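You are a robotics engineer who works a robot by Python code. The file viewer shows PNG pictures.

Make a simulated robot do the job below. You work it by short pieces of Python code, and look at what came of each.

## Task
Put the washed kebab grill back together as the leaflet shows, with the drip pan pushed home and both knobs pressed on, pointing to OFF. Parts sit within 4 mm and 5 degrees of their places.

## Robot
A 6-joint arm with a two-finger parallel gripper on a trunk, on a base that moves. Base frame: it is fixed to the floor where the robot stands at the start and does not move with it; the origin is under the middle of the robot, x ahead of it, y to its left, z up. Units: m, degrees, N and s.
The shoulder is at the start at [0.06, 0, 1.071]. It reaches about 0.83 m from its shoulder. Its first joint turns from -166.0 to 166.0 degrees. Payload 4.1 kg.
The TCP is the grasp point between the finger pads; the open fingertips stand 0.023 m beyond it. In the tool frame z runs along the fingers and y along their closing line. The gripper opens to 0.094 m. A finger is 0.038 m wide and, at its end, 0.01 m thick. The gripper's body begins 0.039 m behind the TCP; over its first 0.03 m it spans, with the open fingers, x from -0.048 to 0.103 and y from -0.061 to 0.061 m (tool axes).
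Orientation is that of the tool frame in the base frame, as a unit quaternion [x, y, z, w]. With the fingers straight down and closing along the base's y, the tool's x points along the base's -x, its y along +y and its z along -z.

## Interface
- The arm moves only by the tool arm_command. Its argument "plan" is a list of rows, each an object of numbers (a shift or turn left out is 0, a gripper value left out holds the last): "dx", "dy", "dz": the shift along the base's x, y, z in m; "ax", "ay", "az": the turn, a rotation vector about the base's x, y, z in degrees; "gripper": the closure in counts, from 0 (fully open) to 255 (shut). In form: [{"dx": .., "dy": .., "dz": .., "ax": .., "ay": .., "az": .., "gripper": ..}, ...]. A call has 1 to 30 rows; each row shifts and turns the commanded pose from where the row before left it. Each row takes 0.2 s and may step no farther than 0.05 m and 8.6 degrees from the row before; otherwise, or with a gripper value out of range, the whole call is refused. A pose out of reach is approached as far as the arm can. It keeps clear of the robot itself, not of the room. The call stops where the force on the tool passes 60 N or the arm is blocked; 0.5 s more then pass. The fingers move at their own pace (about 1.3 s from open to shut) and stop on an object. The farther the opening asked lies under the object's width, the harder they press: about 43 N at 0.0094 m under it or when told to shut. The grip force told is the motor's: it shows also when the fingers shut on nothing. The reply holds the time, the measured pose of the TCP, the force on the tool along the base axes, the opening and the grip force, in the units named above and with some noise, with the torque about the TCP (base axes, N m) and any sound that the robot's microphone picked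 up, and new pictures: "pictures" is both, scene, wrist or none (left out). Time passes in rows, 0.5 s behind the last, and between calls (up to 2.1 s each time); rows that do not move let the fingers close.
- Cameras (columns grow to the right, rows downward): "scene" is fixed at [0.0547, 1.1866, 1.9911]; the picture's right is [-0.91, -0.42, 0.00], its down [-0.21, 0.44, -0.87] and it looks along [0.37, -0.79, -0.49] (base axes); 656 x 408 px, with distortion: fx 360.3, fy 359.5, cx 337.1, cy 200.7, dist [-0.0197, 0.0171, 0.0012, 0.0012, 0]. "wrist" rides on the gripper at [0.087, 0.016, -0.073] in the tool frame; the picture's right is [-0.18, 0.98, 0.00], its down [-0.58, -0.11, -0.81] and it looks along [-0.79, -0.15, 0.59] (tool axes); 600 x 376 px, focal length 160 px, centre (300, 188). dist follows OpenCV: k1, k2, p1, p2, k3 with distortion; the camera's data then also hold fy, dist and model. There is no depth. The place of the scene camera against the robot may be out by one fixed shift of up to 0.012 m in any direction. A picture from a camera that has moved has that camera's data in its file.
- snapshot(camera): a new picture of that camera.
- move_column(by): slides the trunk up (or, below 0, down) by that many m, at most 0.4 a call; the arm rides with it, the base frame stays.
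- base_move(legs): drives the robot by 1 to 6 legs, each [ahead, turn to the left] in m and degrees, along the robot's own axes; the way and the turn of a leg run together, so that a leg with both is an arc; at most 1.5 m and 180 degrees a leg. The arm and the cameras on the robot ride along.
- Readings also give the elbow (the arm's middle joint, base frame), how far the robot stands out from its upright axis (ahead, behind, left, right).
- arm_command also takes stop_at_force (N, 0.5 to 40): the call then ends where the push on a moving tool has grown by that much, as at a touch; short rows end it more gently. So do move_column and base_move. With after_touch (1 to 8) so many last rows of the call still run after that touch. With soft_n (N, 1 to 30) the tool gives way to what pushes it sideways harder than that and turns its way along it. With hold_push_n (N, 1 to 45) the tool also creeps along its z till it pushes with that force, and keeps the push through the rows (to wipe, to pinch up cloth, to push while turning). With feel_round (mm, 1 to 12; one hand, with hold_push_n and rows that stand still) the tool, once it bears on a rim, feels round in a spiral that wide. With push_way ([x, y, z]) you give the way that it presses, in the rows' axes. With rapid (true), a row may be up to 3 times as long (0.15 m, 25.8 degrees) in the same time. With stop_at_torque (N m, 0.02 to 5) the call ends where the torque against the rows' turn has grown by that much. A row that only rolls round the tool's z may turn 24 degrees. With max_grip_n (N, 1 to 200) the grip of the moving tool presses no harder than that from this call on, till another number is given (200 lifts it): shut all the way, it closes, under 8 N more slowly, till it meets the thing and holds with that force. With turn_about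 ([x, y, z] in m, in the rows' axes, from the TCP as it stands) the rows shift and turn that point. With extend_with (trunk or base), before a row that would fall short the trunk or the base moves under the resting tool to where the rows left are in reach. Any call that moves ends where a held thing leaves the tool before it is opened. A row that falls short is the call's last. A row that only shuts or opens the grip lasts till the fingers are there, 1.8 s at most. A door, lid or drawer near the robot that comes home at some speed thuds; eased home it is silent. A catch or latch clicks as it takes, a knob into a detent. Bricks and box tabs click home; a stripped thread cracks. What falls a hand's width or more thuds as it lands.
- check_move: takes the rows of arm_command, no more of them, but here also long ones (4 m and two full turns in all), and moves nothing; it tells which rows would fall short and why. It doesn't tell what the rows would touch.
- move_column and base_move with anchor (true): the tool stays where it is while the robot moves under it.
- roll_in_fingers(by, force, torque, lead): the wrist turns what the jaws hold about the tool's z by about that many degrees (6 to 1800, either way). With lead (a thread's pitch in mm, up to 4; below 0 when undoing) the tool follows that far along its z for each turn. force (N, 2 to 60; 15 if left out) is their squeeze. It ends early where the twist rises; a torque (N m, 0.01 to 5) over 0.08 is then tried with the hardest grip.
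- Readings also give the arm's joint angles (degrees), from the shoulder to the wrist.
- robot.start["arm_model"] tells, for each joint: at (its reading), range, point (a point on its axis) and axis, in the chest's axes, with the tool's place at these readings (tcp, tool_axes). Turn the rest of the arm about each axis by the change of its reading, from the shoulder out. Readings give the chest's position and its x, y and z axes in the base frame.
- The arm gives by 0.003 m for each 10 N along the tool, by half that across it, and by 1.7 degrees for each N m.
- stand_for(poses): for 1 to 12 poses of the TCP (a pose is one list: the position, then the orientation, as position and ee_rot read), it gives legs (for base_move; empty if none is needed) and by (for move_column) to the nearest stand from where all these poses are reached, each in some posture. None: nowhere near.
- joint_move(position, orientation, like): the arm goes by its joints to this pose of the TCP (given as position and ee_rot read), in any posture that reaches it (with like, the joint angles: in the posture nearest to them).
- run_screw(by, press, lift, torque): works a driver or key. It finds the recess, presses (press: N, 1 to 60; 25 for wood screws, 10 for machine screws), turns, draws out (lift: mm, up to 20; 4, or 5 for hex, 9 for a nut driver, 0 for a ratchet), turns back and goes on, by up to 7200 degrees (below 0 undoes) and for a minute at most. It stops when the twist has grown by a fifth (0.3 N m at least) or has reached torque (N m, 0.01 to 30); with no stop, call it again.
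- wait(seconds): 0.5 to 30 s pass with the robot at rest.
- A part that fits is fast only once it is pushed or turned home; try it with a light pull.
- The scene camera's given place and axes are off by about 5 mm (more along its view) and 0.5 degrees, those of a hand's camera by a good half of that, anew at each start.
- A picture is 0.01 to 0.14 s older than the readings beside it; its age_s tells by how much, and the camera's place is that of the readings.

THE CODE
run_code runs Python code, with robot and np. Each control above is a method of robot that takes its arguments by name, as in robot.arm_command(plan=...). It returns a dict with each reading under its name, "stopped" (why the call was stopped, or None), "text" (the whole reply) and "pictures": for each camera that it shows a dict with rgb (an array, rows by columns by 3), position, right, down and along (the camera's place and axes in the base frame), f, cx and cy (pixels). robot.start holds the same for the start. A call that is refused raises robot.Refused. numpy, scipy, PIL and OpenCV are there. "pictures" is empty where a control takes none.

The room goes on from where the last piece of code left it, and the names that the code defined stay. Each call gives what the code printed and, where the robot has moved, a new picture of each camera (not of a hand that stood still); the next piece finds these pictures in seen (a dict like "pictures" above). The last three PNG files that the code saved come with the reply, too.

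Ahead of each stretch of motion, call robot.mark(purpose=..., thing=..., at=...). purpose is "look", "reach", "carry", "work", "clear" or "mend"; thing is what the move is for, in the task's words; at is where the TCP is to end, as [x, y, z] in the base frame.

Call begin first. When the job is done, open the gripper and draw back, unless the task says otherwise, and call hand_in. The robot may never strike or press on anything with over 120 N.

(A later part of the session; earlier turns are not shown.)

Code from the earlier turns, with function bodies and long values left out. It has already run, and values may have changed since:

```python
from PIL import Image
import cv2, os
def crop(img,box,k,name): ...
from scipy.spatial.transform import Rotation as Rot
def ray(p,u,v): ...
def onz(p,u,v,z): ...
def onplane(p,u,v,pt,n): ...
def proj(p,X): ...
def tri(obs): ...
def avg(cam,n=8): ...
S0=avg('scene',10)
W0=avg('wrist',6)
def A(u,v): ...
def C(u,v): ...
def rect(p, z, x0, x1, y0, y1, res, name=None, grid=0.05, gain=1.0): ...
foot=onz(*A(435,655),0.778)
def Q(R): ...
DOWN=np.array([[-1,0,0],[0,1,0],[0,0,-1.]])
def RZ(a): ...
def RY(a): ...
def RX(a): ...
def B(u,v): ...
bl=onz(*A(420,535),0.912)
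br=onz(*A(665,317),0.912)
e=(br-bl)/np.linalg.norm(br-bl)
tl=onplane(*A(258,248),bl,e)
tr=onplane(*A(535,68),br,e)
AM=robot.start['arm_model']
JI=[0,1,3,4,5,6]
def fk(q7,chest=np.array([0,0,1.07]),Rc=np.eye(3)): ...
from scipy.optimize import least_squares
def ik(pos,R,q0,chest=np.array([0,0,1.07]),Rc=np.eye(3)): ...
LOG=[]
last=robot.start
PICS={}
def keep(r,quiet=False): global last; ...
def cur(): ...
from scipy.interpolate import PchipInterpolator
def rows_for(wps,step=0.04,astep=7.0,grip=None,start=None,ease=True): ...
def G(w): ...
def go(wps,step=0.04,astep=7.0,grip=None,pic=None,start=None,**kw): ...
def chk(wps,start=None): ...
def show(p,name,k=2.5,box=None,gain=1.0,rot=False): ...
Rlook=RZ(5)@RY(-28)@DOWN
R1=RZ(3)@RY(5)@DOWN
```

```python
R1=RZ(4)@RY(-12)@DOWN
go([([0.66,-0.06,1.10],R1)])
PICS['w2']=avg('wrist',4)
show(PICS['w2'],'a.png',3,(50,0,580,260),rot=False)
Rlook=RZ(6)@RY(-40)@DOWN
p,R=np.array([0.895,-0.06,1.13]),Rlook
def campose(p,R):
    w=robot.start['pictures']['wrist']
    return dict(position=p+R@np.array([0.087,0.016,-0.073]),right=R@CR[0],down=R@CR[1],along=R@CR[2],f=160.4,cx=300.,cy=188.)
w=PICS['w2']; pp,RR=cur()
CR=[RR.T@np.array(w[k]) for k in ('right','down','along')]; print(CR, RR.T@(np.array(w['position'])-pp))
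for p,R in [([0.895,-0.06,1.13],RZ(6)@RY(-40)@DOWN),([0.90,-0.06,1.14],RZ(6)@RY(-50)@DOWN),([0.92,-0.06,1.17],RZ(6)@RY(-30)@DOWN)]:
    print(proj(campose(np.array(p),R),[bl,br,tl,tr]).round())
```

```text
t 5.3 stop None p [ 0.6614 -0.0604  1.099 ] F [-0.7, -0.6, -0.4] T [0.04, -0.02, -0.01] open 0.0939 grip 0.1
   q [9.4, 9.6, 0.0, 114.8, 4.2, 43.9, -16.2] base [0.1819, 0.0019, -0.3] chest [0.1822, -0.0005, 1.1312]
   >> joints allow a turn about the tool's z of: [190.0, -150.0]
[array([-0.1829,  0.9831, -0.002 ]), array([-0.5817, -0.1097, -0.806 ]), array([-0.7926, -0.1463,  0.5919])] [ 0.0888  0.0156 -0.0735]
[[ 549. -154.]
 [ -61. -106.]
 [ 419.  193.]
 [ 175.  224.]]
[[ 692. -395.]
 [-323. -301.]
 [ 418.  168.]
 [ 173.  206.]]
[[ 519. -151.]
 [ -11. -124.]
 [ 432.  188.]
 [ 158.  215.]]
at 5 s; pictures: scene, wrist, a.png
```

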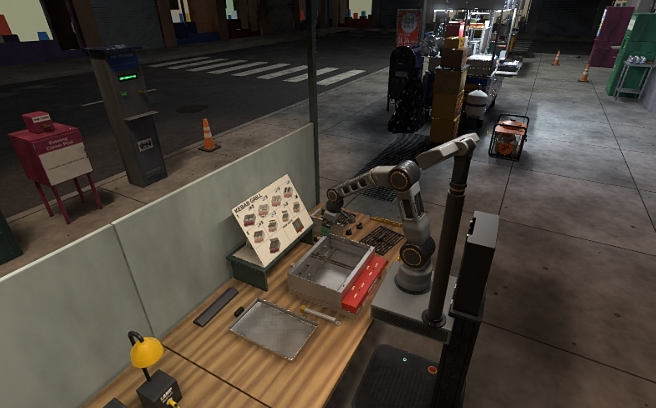

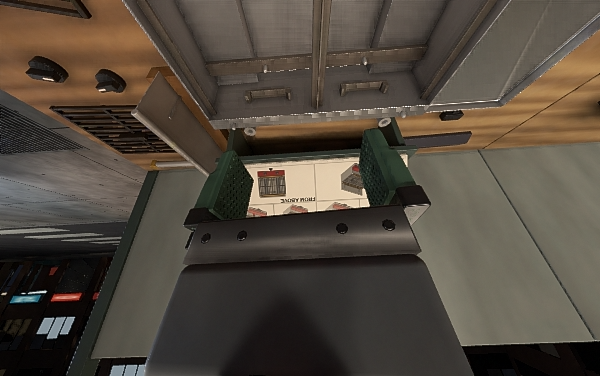

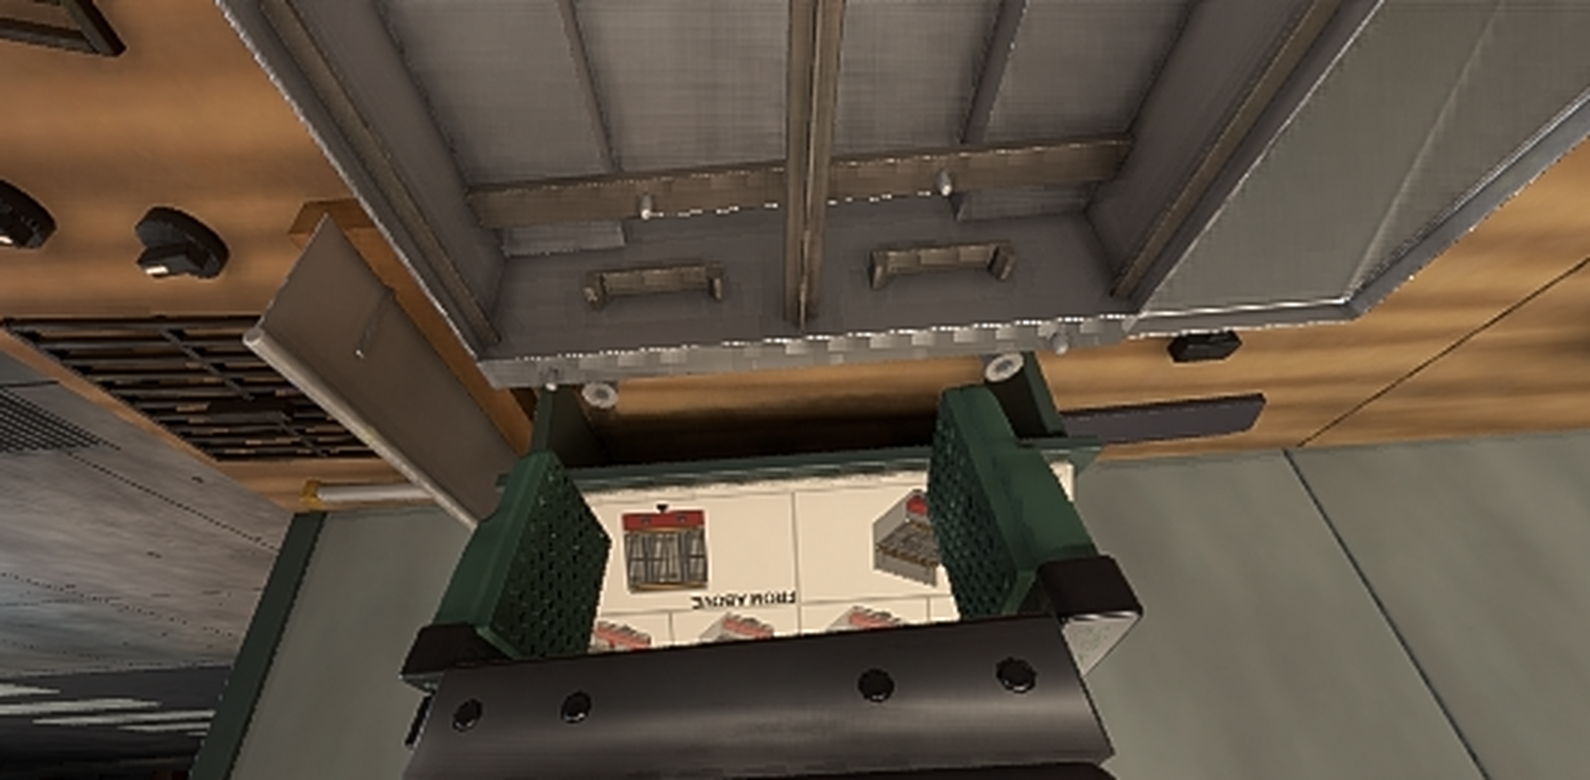

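```python
def D2(u,v): return (PICS['w2'],50+u/3-.5,v/3-.5)
print(tri([D2(1072,465),A(420,535)]))
# finger mask
mask=np.zeros((376,600),np.uint8)
cv2.fillPoly(mask,[np.array([(228,148),(240,152),(255,180),(247,215),(368,207),(358,160),(362,130),(380,126),(400,150),(432,205),(420,225),(470,376),(140,376),(185,225),(195,195)])],1)
def leafpt(a,b): return bl+(br-bl)*a+(tl-bl)*b
pts=np.array([leafpt(a,b) for a in np.linspace(0.03,0.97,9) for b in np.linspace(0.33,0.88,5)])
nl=np.cross(br-bl,tl-bl); nl/=np.linalg.norm(nl); print(nl)
res=[]
ch=np.array(last['chest position'])
for pitch in range(-70,-15,5):
  for yaw in (0,6,12):
    R=RZ(yaw)@RY(pitch)@DOWN
    for x in np.arange(0.8,1.0,0.02):
      for z in np.arange(1.05,1.35,0.02):
       for y in (-0.09,-0.06,-0.03):
        p=np.array([x,y,z]); wc=p-R[:,2]*0.177
        if np.linalg.norm(wc-ch-[0.06,0,0])>0.63: continue
        if np.dot(p+R[:,2]*0.023-bl,nl)<0.06: continue
        c=campose(p,R); uv=proj(c,pts)
        if uv.min()<2 or uv[:,0].max()>597 or uv[:,1].max()>373: continue
        m=mask[uv[:,1].astype(int),uv[:,0].astype(int)].mean()
        a=proj(c,pts+(tl-bl)/306)-uv; b=proj(c,pts+(br-bl)/426)-uv
        s=np.sqrt(np.abs(a[:,0]*b[:,1]-a[:,1]*b[:,0]))
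        res.append((s.min()*(1-3*m),m,s.mean(),pitch,yaw,x,y,z))
res.sort(reverse=True)
print(np.array(res[:8]))
```

```text
(array([0.8972, 0.1721, 0.936 ]), array([0.0014, 0.0014]))
[-0.8717  0.0553  0.4869]
[[  0.5337   0.       0.6525 -30.       6.       0.86    -0.06     1.27  ]
 [  0.5329   0.0222   0.7132 -30.       6.       0.88    -0.09     1.23  ]
 [  0.5318   0.       0.6495 -30.       6.       0.86    -0.03     1.27  ]
 [  0.5298   0.0444   0.7798 -30.       6.       0.9     -0.06     1.21  ]
 [  0.5267   0.0444   0.7773 -30.       6.       0.9     -0.06     1.19  ]
 [  0.522    0.0444   0.8199 -35.       6.       0.9     -0.06     1.17  ]
 [  0.5169   0.0222   0.6528 -25.       6.       0.88    -0.03     1.25  ]
 [  0.5133   0.       0.6512 -35.       6.       0.84    -0.09     1.25  ]]
at 5 s; pictures: none, as the robot has not moved
```

```python
robot.mark(purpose="look",thing="leaflet",at=[0.885,-0.05,1.195])
go([([0.885,-0.05,1.195],RZ(6)@RY(-32)@DOWN)])
PICS['w3']=avg('wrist',10)
def leafview(p,name,res=0.00025,a0=-0.1,a1=1.1,b0=0,b1=1.15):
    W=np.linalg.norm(br-bl);H=np.linalg.norm(tl-bl)
    a=np.arange(a0,a1,res/W);b=np.arange(b1,b0,-res/H)
    Bv,Av=np.meshgrid(b,a,indexing='ij')
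    P=bl+Av.reshape(-1,1)*(br-bl)+Bv.reshape(-1,1)*(tl-bl)
    uv=proj(p,P).reshape(Av.shape+(2,)).astype(np.float32)
    im=cv2.remap(np.clip(p['rgb'],0,255).astype(np.uint8),uv[...,0],uv[...,1],cv2.INTER_LANCZOS4)
    Image.fromarray(im).save(name)
leafview(PICS['w3'],'a.png',0.0003)
```

```text
t 7.3 stop None p [ 0.8863 -0.0501  1.1951] F [-0.6, 0.5, 0.4] T [-0.02, 0.0, 0.04] open 0.0939 grip 0.1
   q [6.1, 36.2, 0.0, 62.6, 8.4, 50.1, -16.0] base [0.1819, 0.0019, -0.3] chest [0.1823, -0.0005, 1.1312]
   >> joints allow a turn about the tool's z of: [180.0, -150.0]
at 7 s; pictures: scene, wrist, a.png
```

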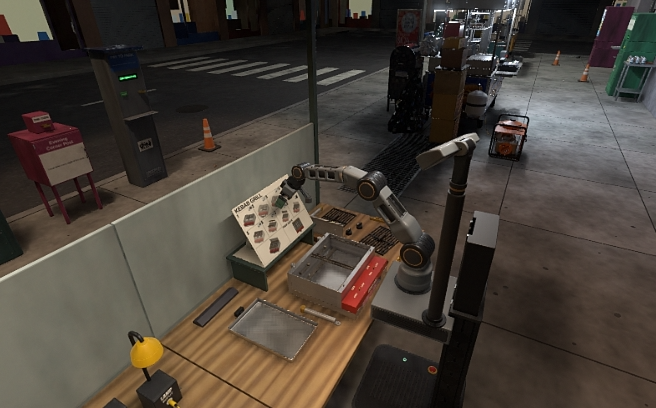

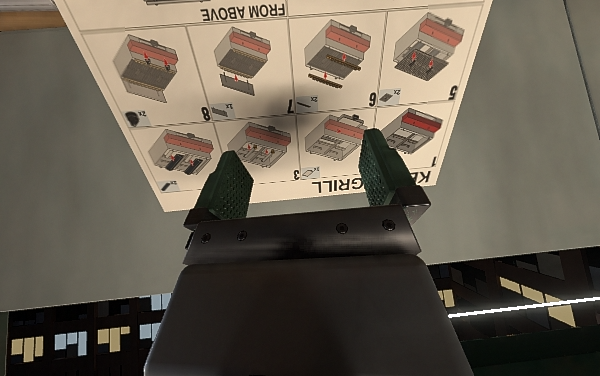

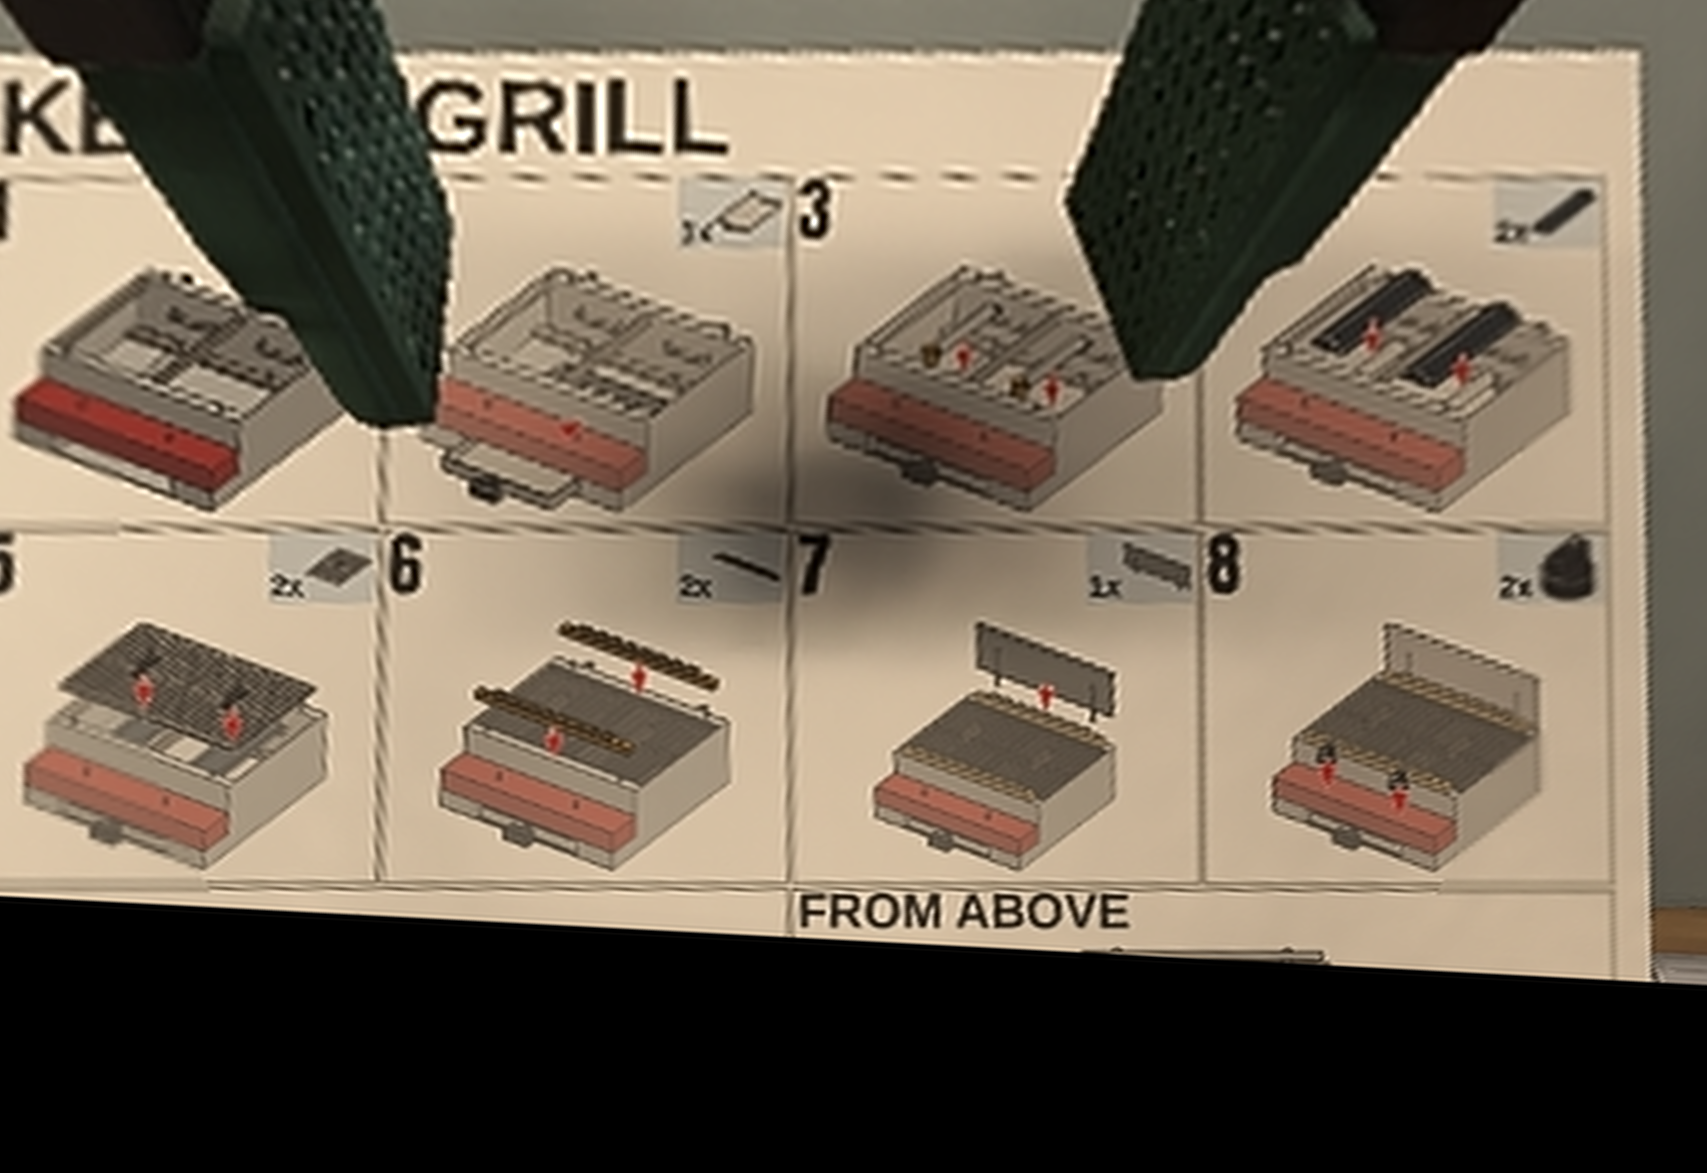

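```python
leafview(PICS['w3'],'a.png',0.00014,0.42,1.05,0.72,1.05)
leafview(PICS['w3'],'b.png',0.00016,-0.12,0.95,0.38,0.72)
leafview(PICS['w2'],'c.png',0.0003,-0.12,1.05,0.0,0.5)
```

```text
at 7 s; pictures: a.png, c.png
```

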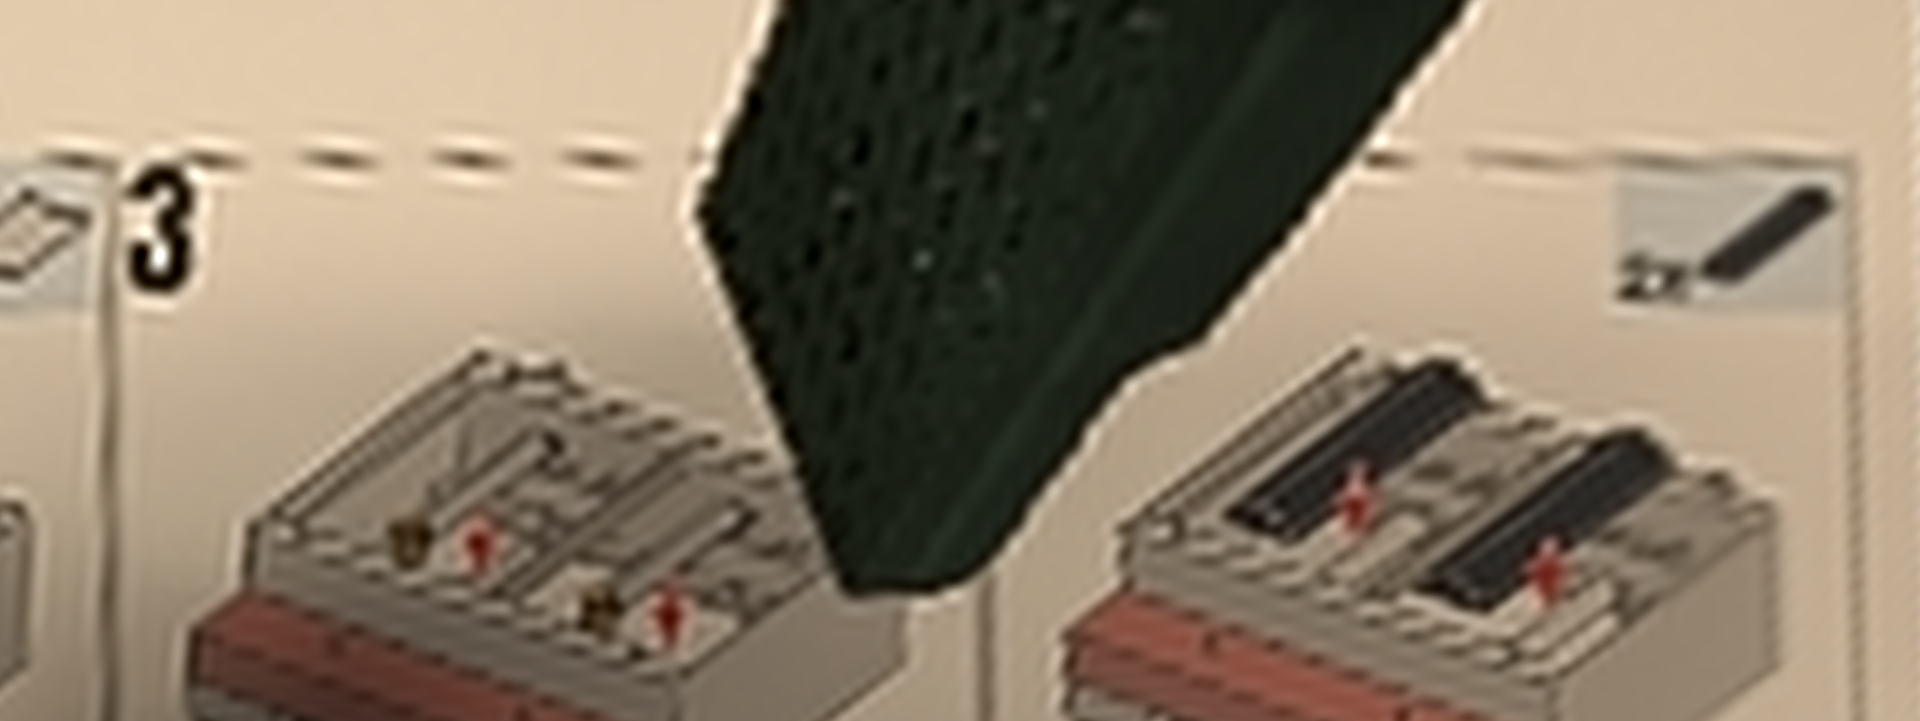

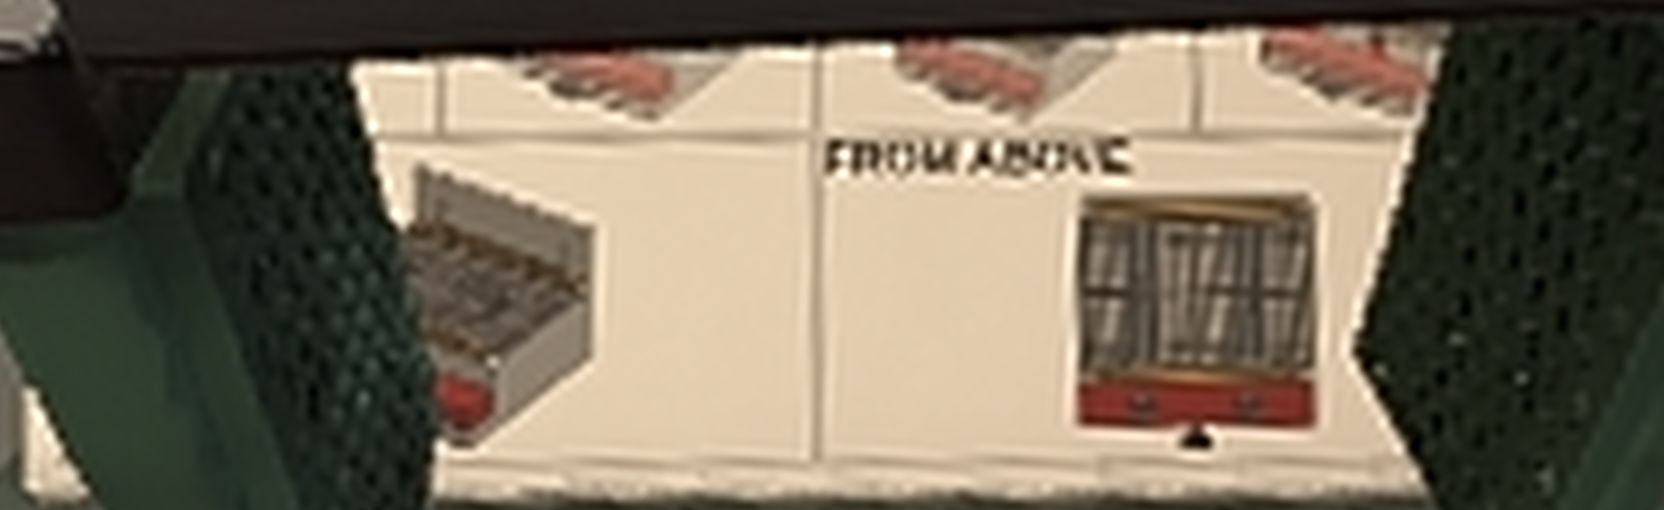

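```python
leafview(PICS['w3'],'a.png',0.00016,-0.12,0.47,0.38,0.72)
leafview(PICS['w3'],'b.png',0.00016,0.45,1.04,0.38,0.72)
leafview(PICS['w3'],'c.png',0.00016,-0.12,0.47,0.72,1.05)
```

```text
at 7 s; pictures: a.png, b.png, c.png
```

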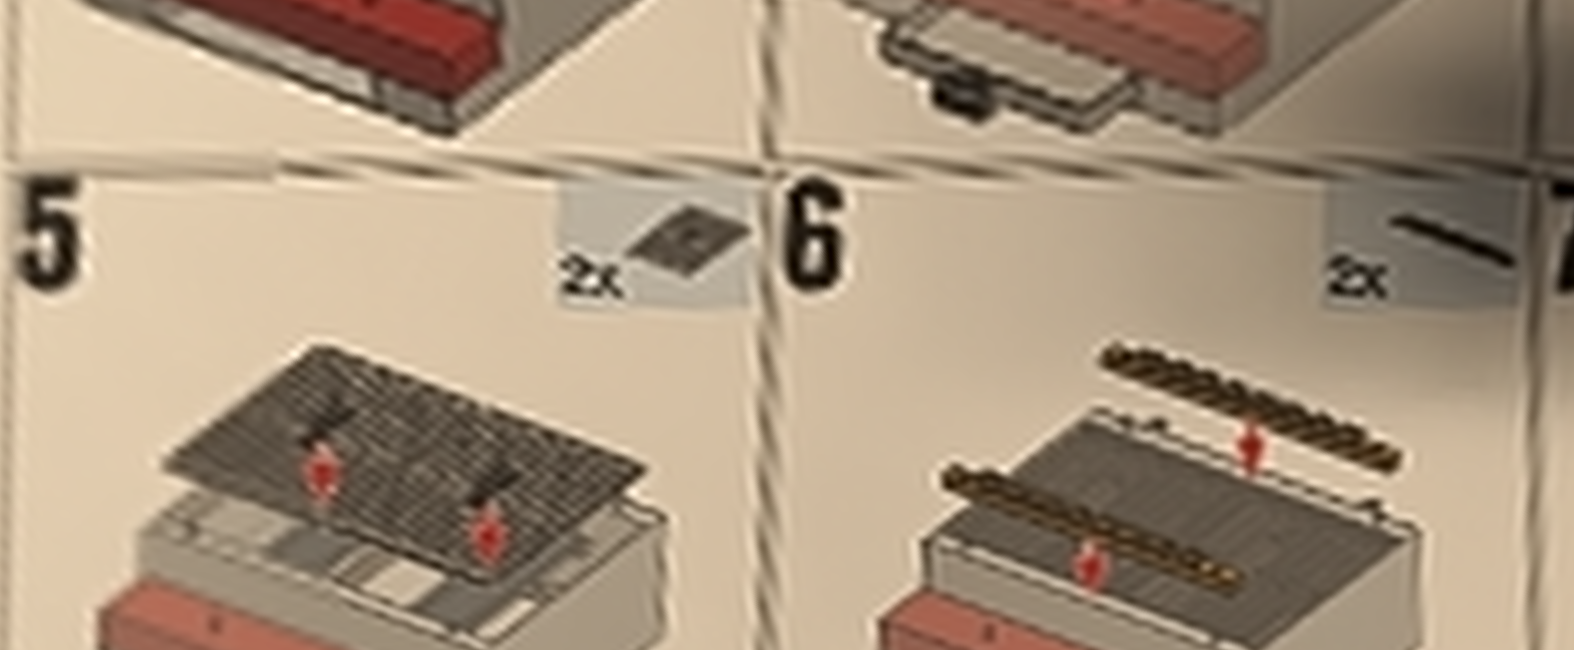

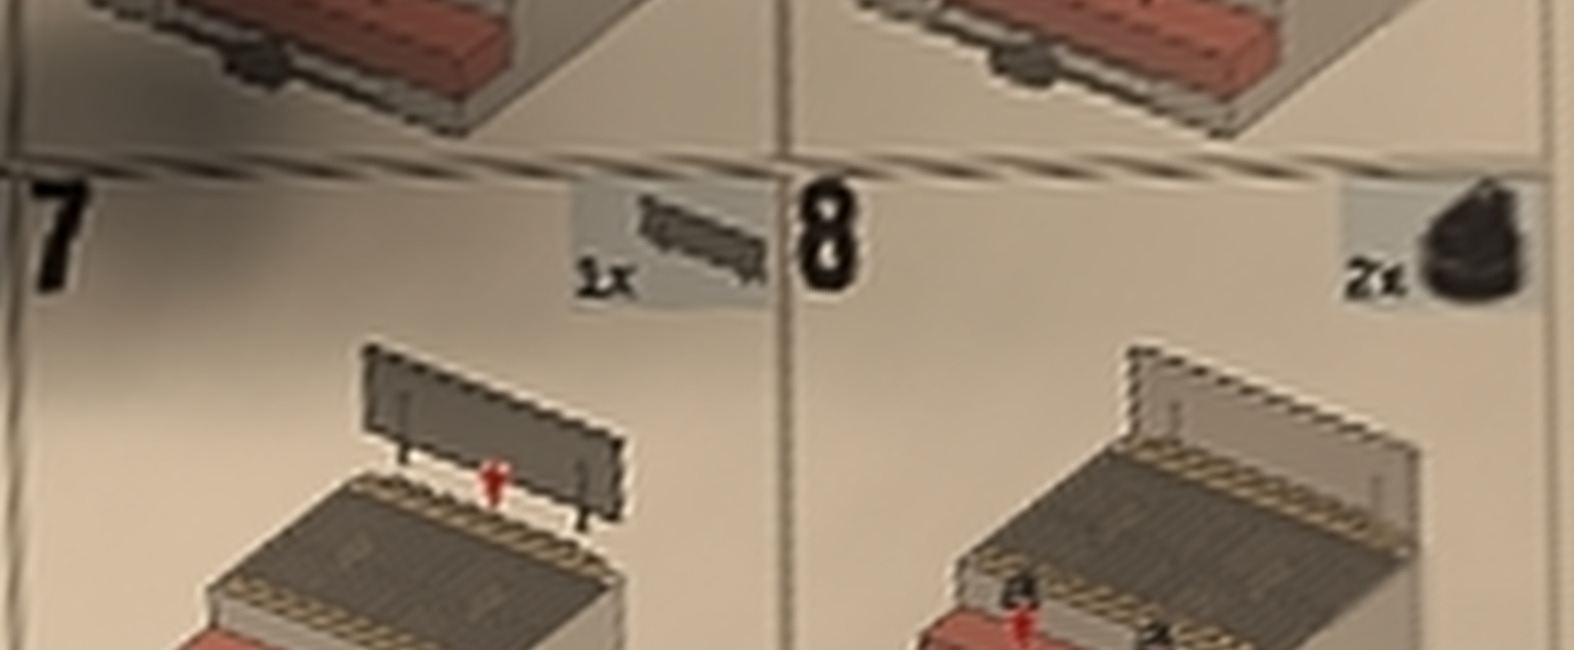

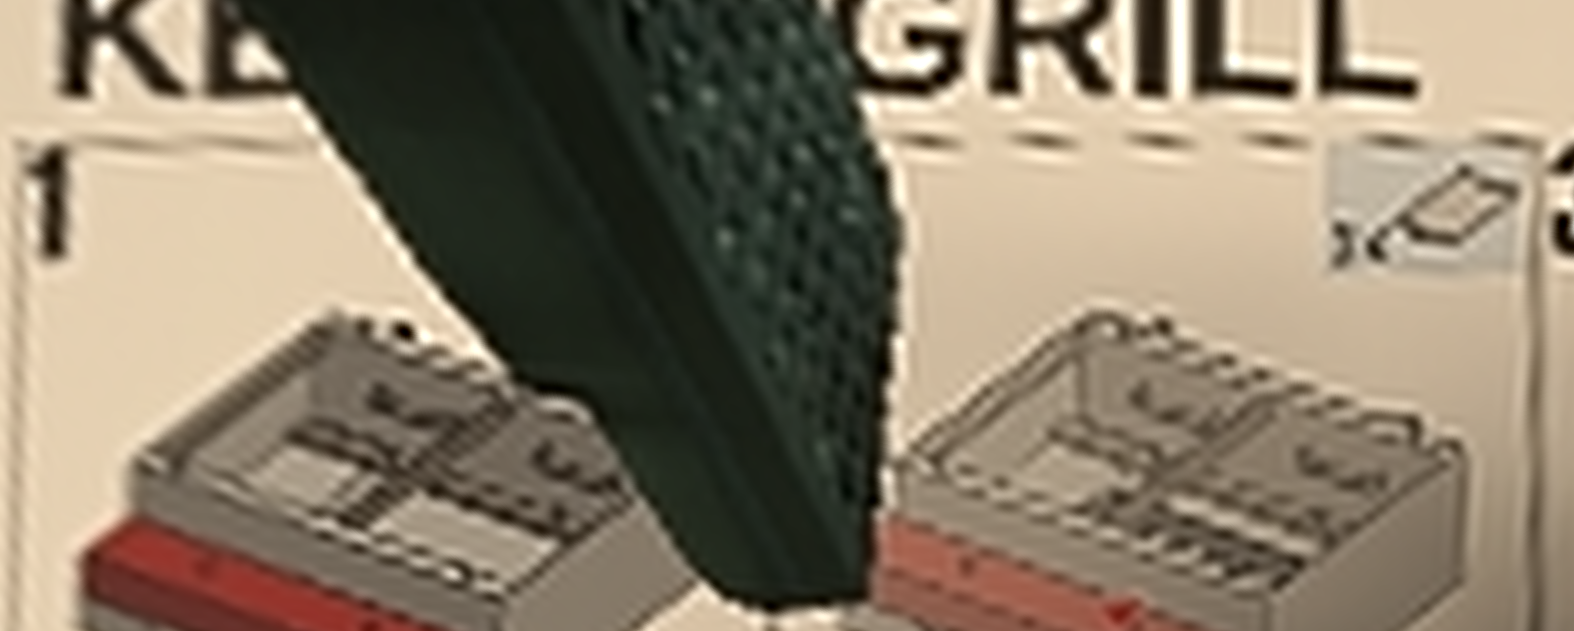

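```python
def avg(cam,n=8):
    ps=[robot.snapshot(camera=cam)['pictures'][cam] for i in range(n)]
    q=dict(ps[-1]); q['rgb']=np.mean([p['rgb'].astype(float) for p in ps],0)
    q['position']=np.mean([p['position'] for p in ps],0)
    M=np.mean([[p['right'],p['down'],p['along']] for p in ps],0); U,_,Vt=np.linalg.svd(M); M=U@Vt
    q['right'],q['down'],q['along']=M
    q['sd']=np.std([p['position'] for p in ps],0)
    return q
t=avg('wrist',8); print(t['sd'],t['position'],PICS['w3']['position'],t['along'],PICS['w3']['along'])
PICS['w3']=t
PICS['w0']=W0
S1=avg('scene',10)
show(W0,'a.png',6,(380,0,600,120),gain=2.2)
show(S1,'b.png',6,(300,200,520,408),gain=1.8)
print(onz(W0,449,32,0),onz(W0,468,27,0),onz(W0,242,61,0))
print(tri([D2(1265,397),A(70,812)]), tri([D2(1265,397),A(110,833)]),tri([D2(1255,428),A(70,812)]))
```

```text
[0. 0. 0.] [ 0.7698 -0.046   1.2114] [ 0.7698 -0.046   1.2114] [ 0.9957 -0.0431 -0.0821] [ 0.9957 -0.0431 -0.0821]
[0.4804 0.5691 0.    ] [0.4772 0.6604 0.    ] [ 0.39   -0.6271  0.    ]
(array([1.0404, 0.4791, 0.7995]), array([0.0186, 0.0186])) (array([1.0183, 0.47  , 0.7958]), array([0.0017, 0.0017])) (array([1.0508, 0.4777, 0.8124]), array([0.0022, 0.0022]))
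at 7 s; pictures: a.png, b.png
```

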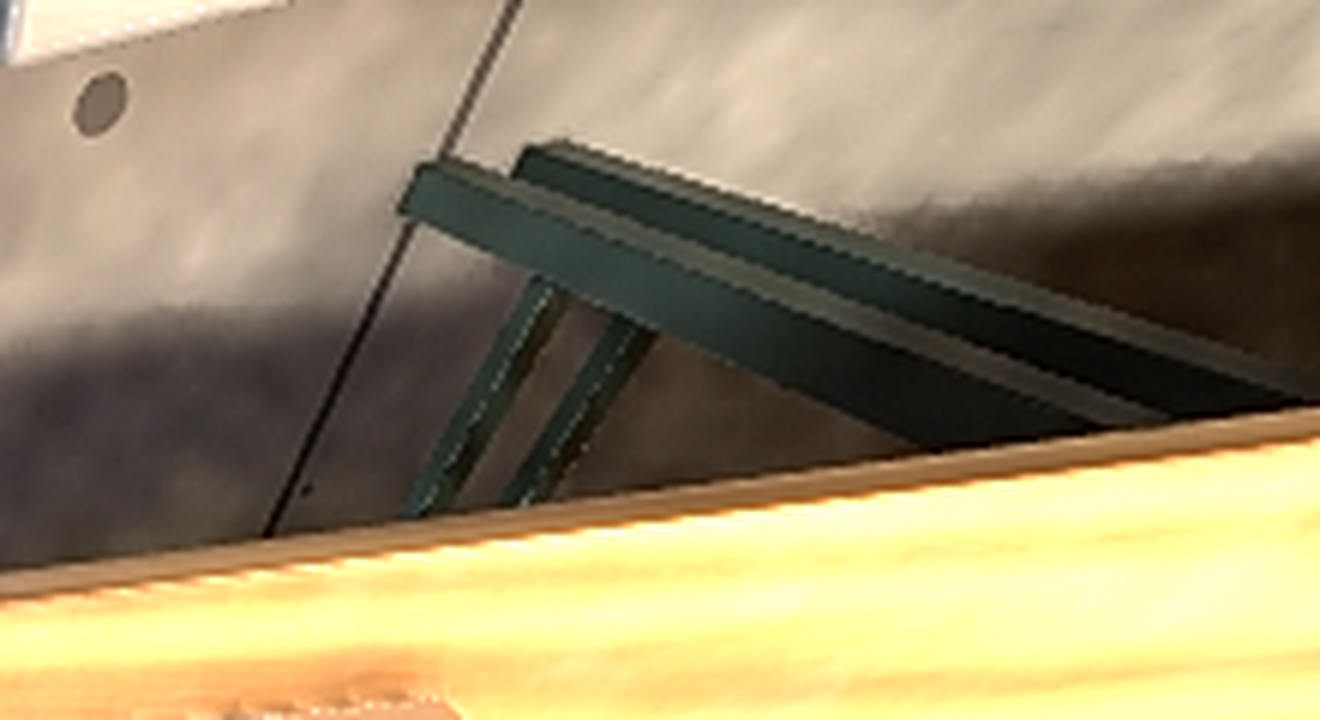

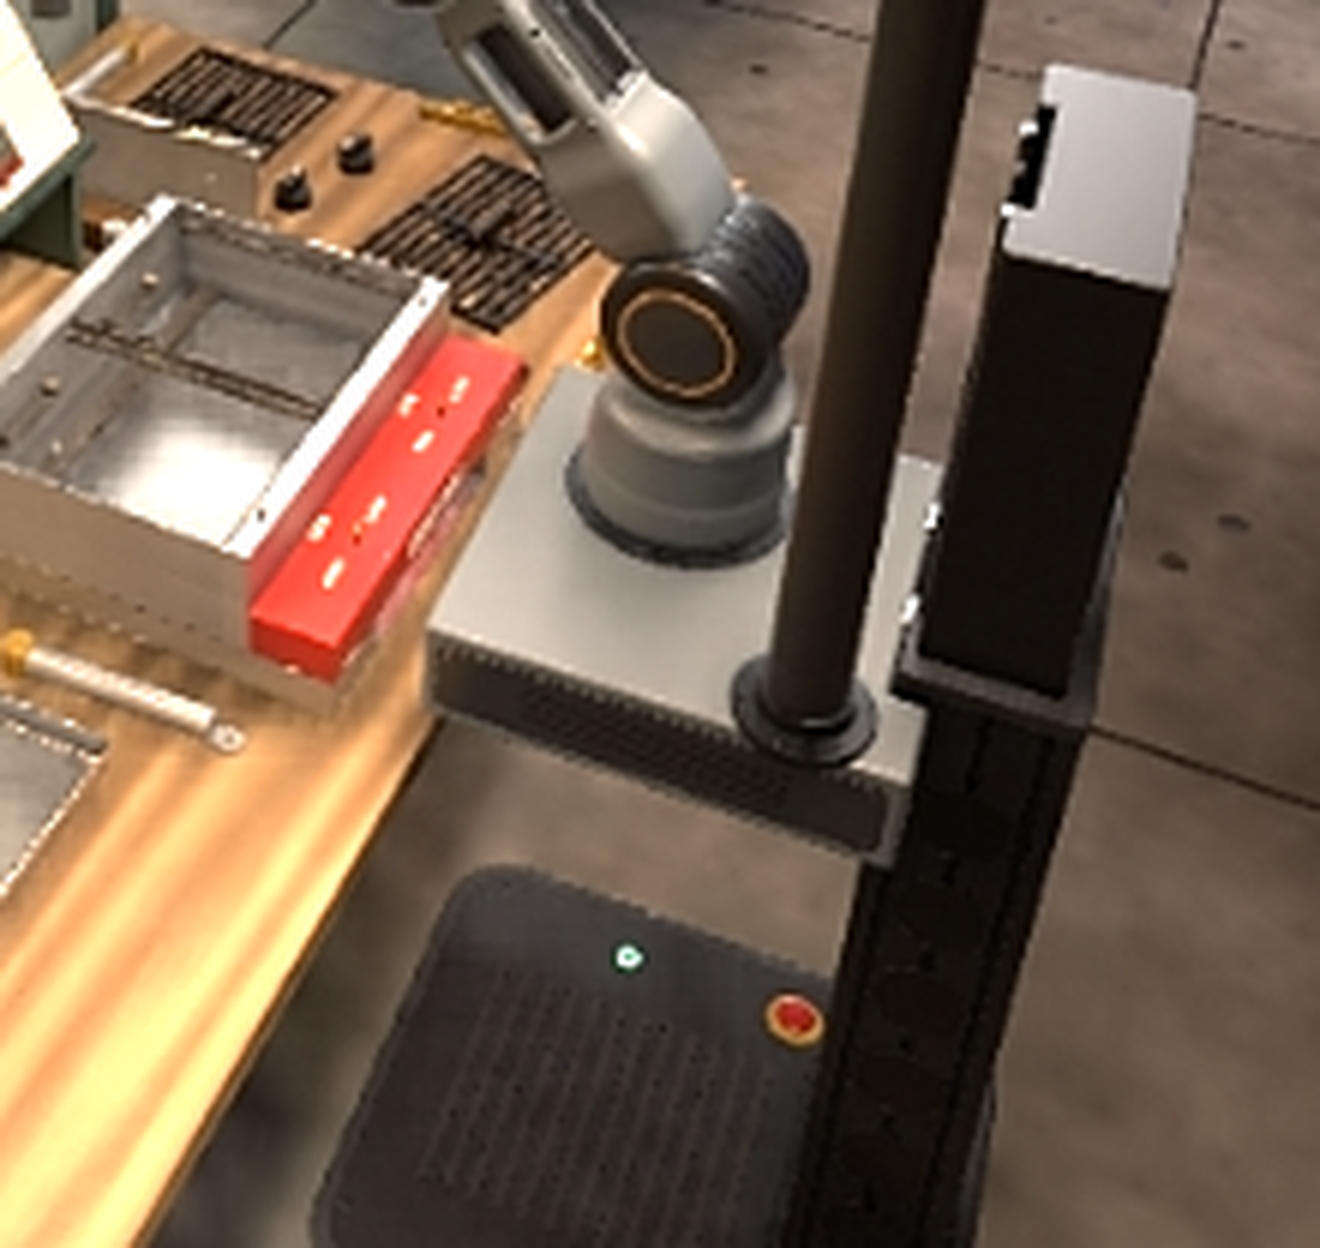

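```python
def zoom(p,box,k,name=None,gain=1.0,marks=None,tick=10,gamma=1.0):
    a=(np.clip(np.asarray(p['rgb'],float)*gain/255,0,1)**gamma*255).astype(np.uint8)
    x0,y0,x1,y1=box
    im=np.array(Image.fromarray(a).crop(box).resize(((x1-x0)*k,(y1-y0)*k),Image.BICUBIC))
    for x in range(-(-x0//tick)*tick,x1,tick):
        c=int((x-x0+.5)*k); cv2.line(im,(c,0),(c,6),(0,255,255),1)
        if x%(tick*2)==0: cv2.putText(im,str(x),(c-12,18),0,0.4,(0,255,255),1)
    for y in range(-(-y0//tick)*tick,y1,tick):
        c=int((y-y0+.5)*k); cv2.line(im,(0,c),(6,c),(0,255,255),1)
        if y%(tick*2)==0: cv2.putText(im,str(y),(8,c+4),0,0.4,(0,255,255),1)
    if marks is not None:
        for u,v in marks:
            if np.isfinite(u) and abs(u)<5000 and abs(v)<5000: cv2.drawMarker(im,(int((u-x0+.5)*k),int((v-y0+.5)*k)),(0,255,0),cv2.MARKER_CROSS,9,1)
    if name: Image.fromarray(im).save(name)
    return im
def Z(box,k): return lambda u,v:(box[0]+u/k-.5,box[1]+v/k-.5)
zoom(PICS['w1'],(300,0,600,200),6,'a.png',gamma=0.8)
zoom(PICS['w1'],(100,0,340,220),6,'b.png',gamma=0.7)
zoom(PICS['w2'],(180,0,520,180),5,'c.png',gamma=0.8);
```

```text
at 7 s; pictures: a.png, b.png, c.png
```

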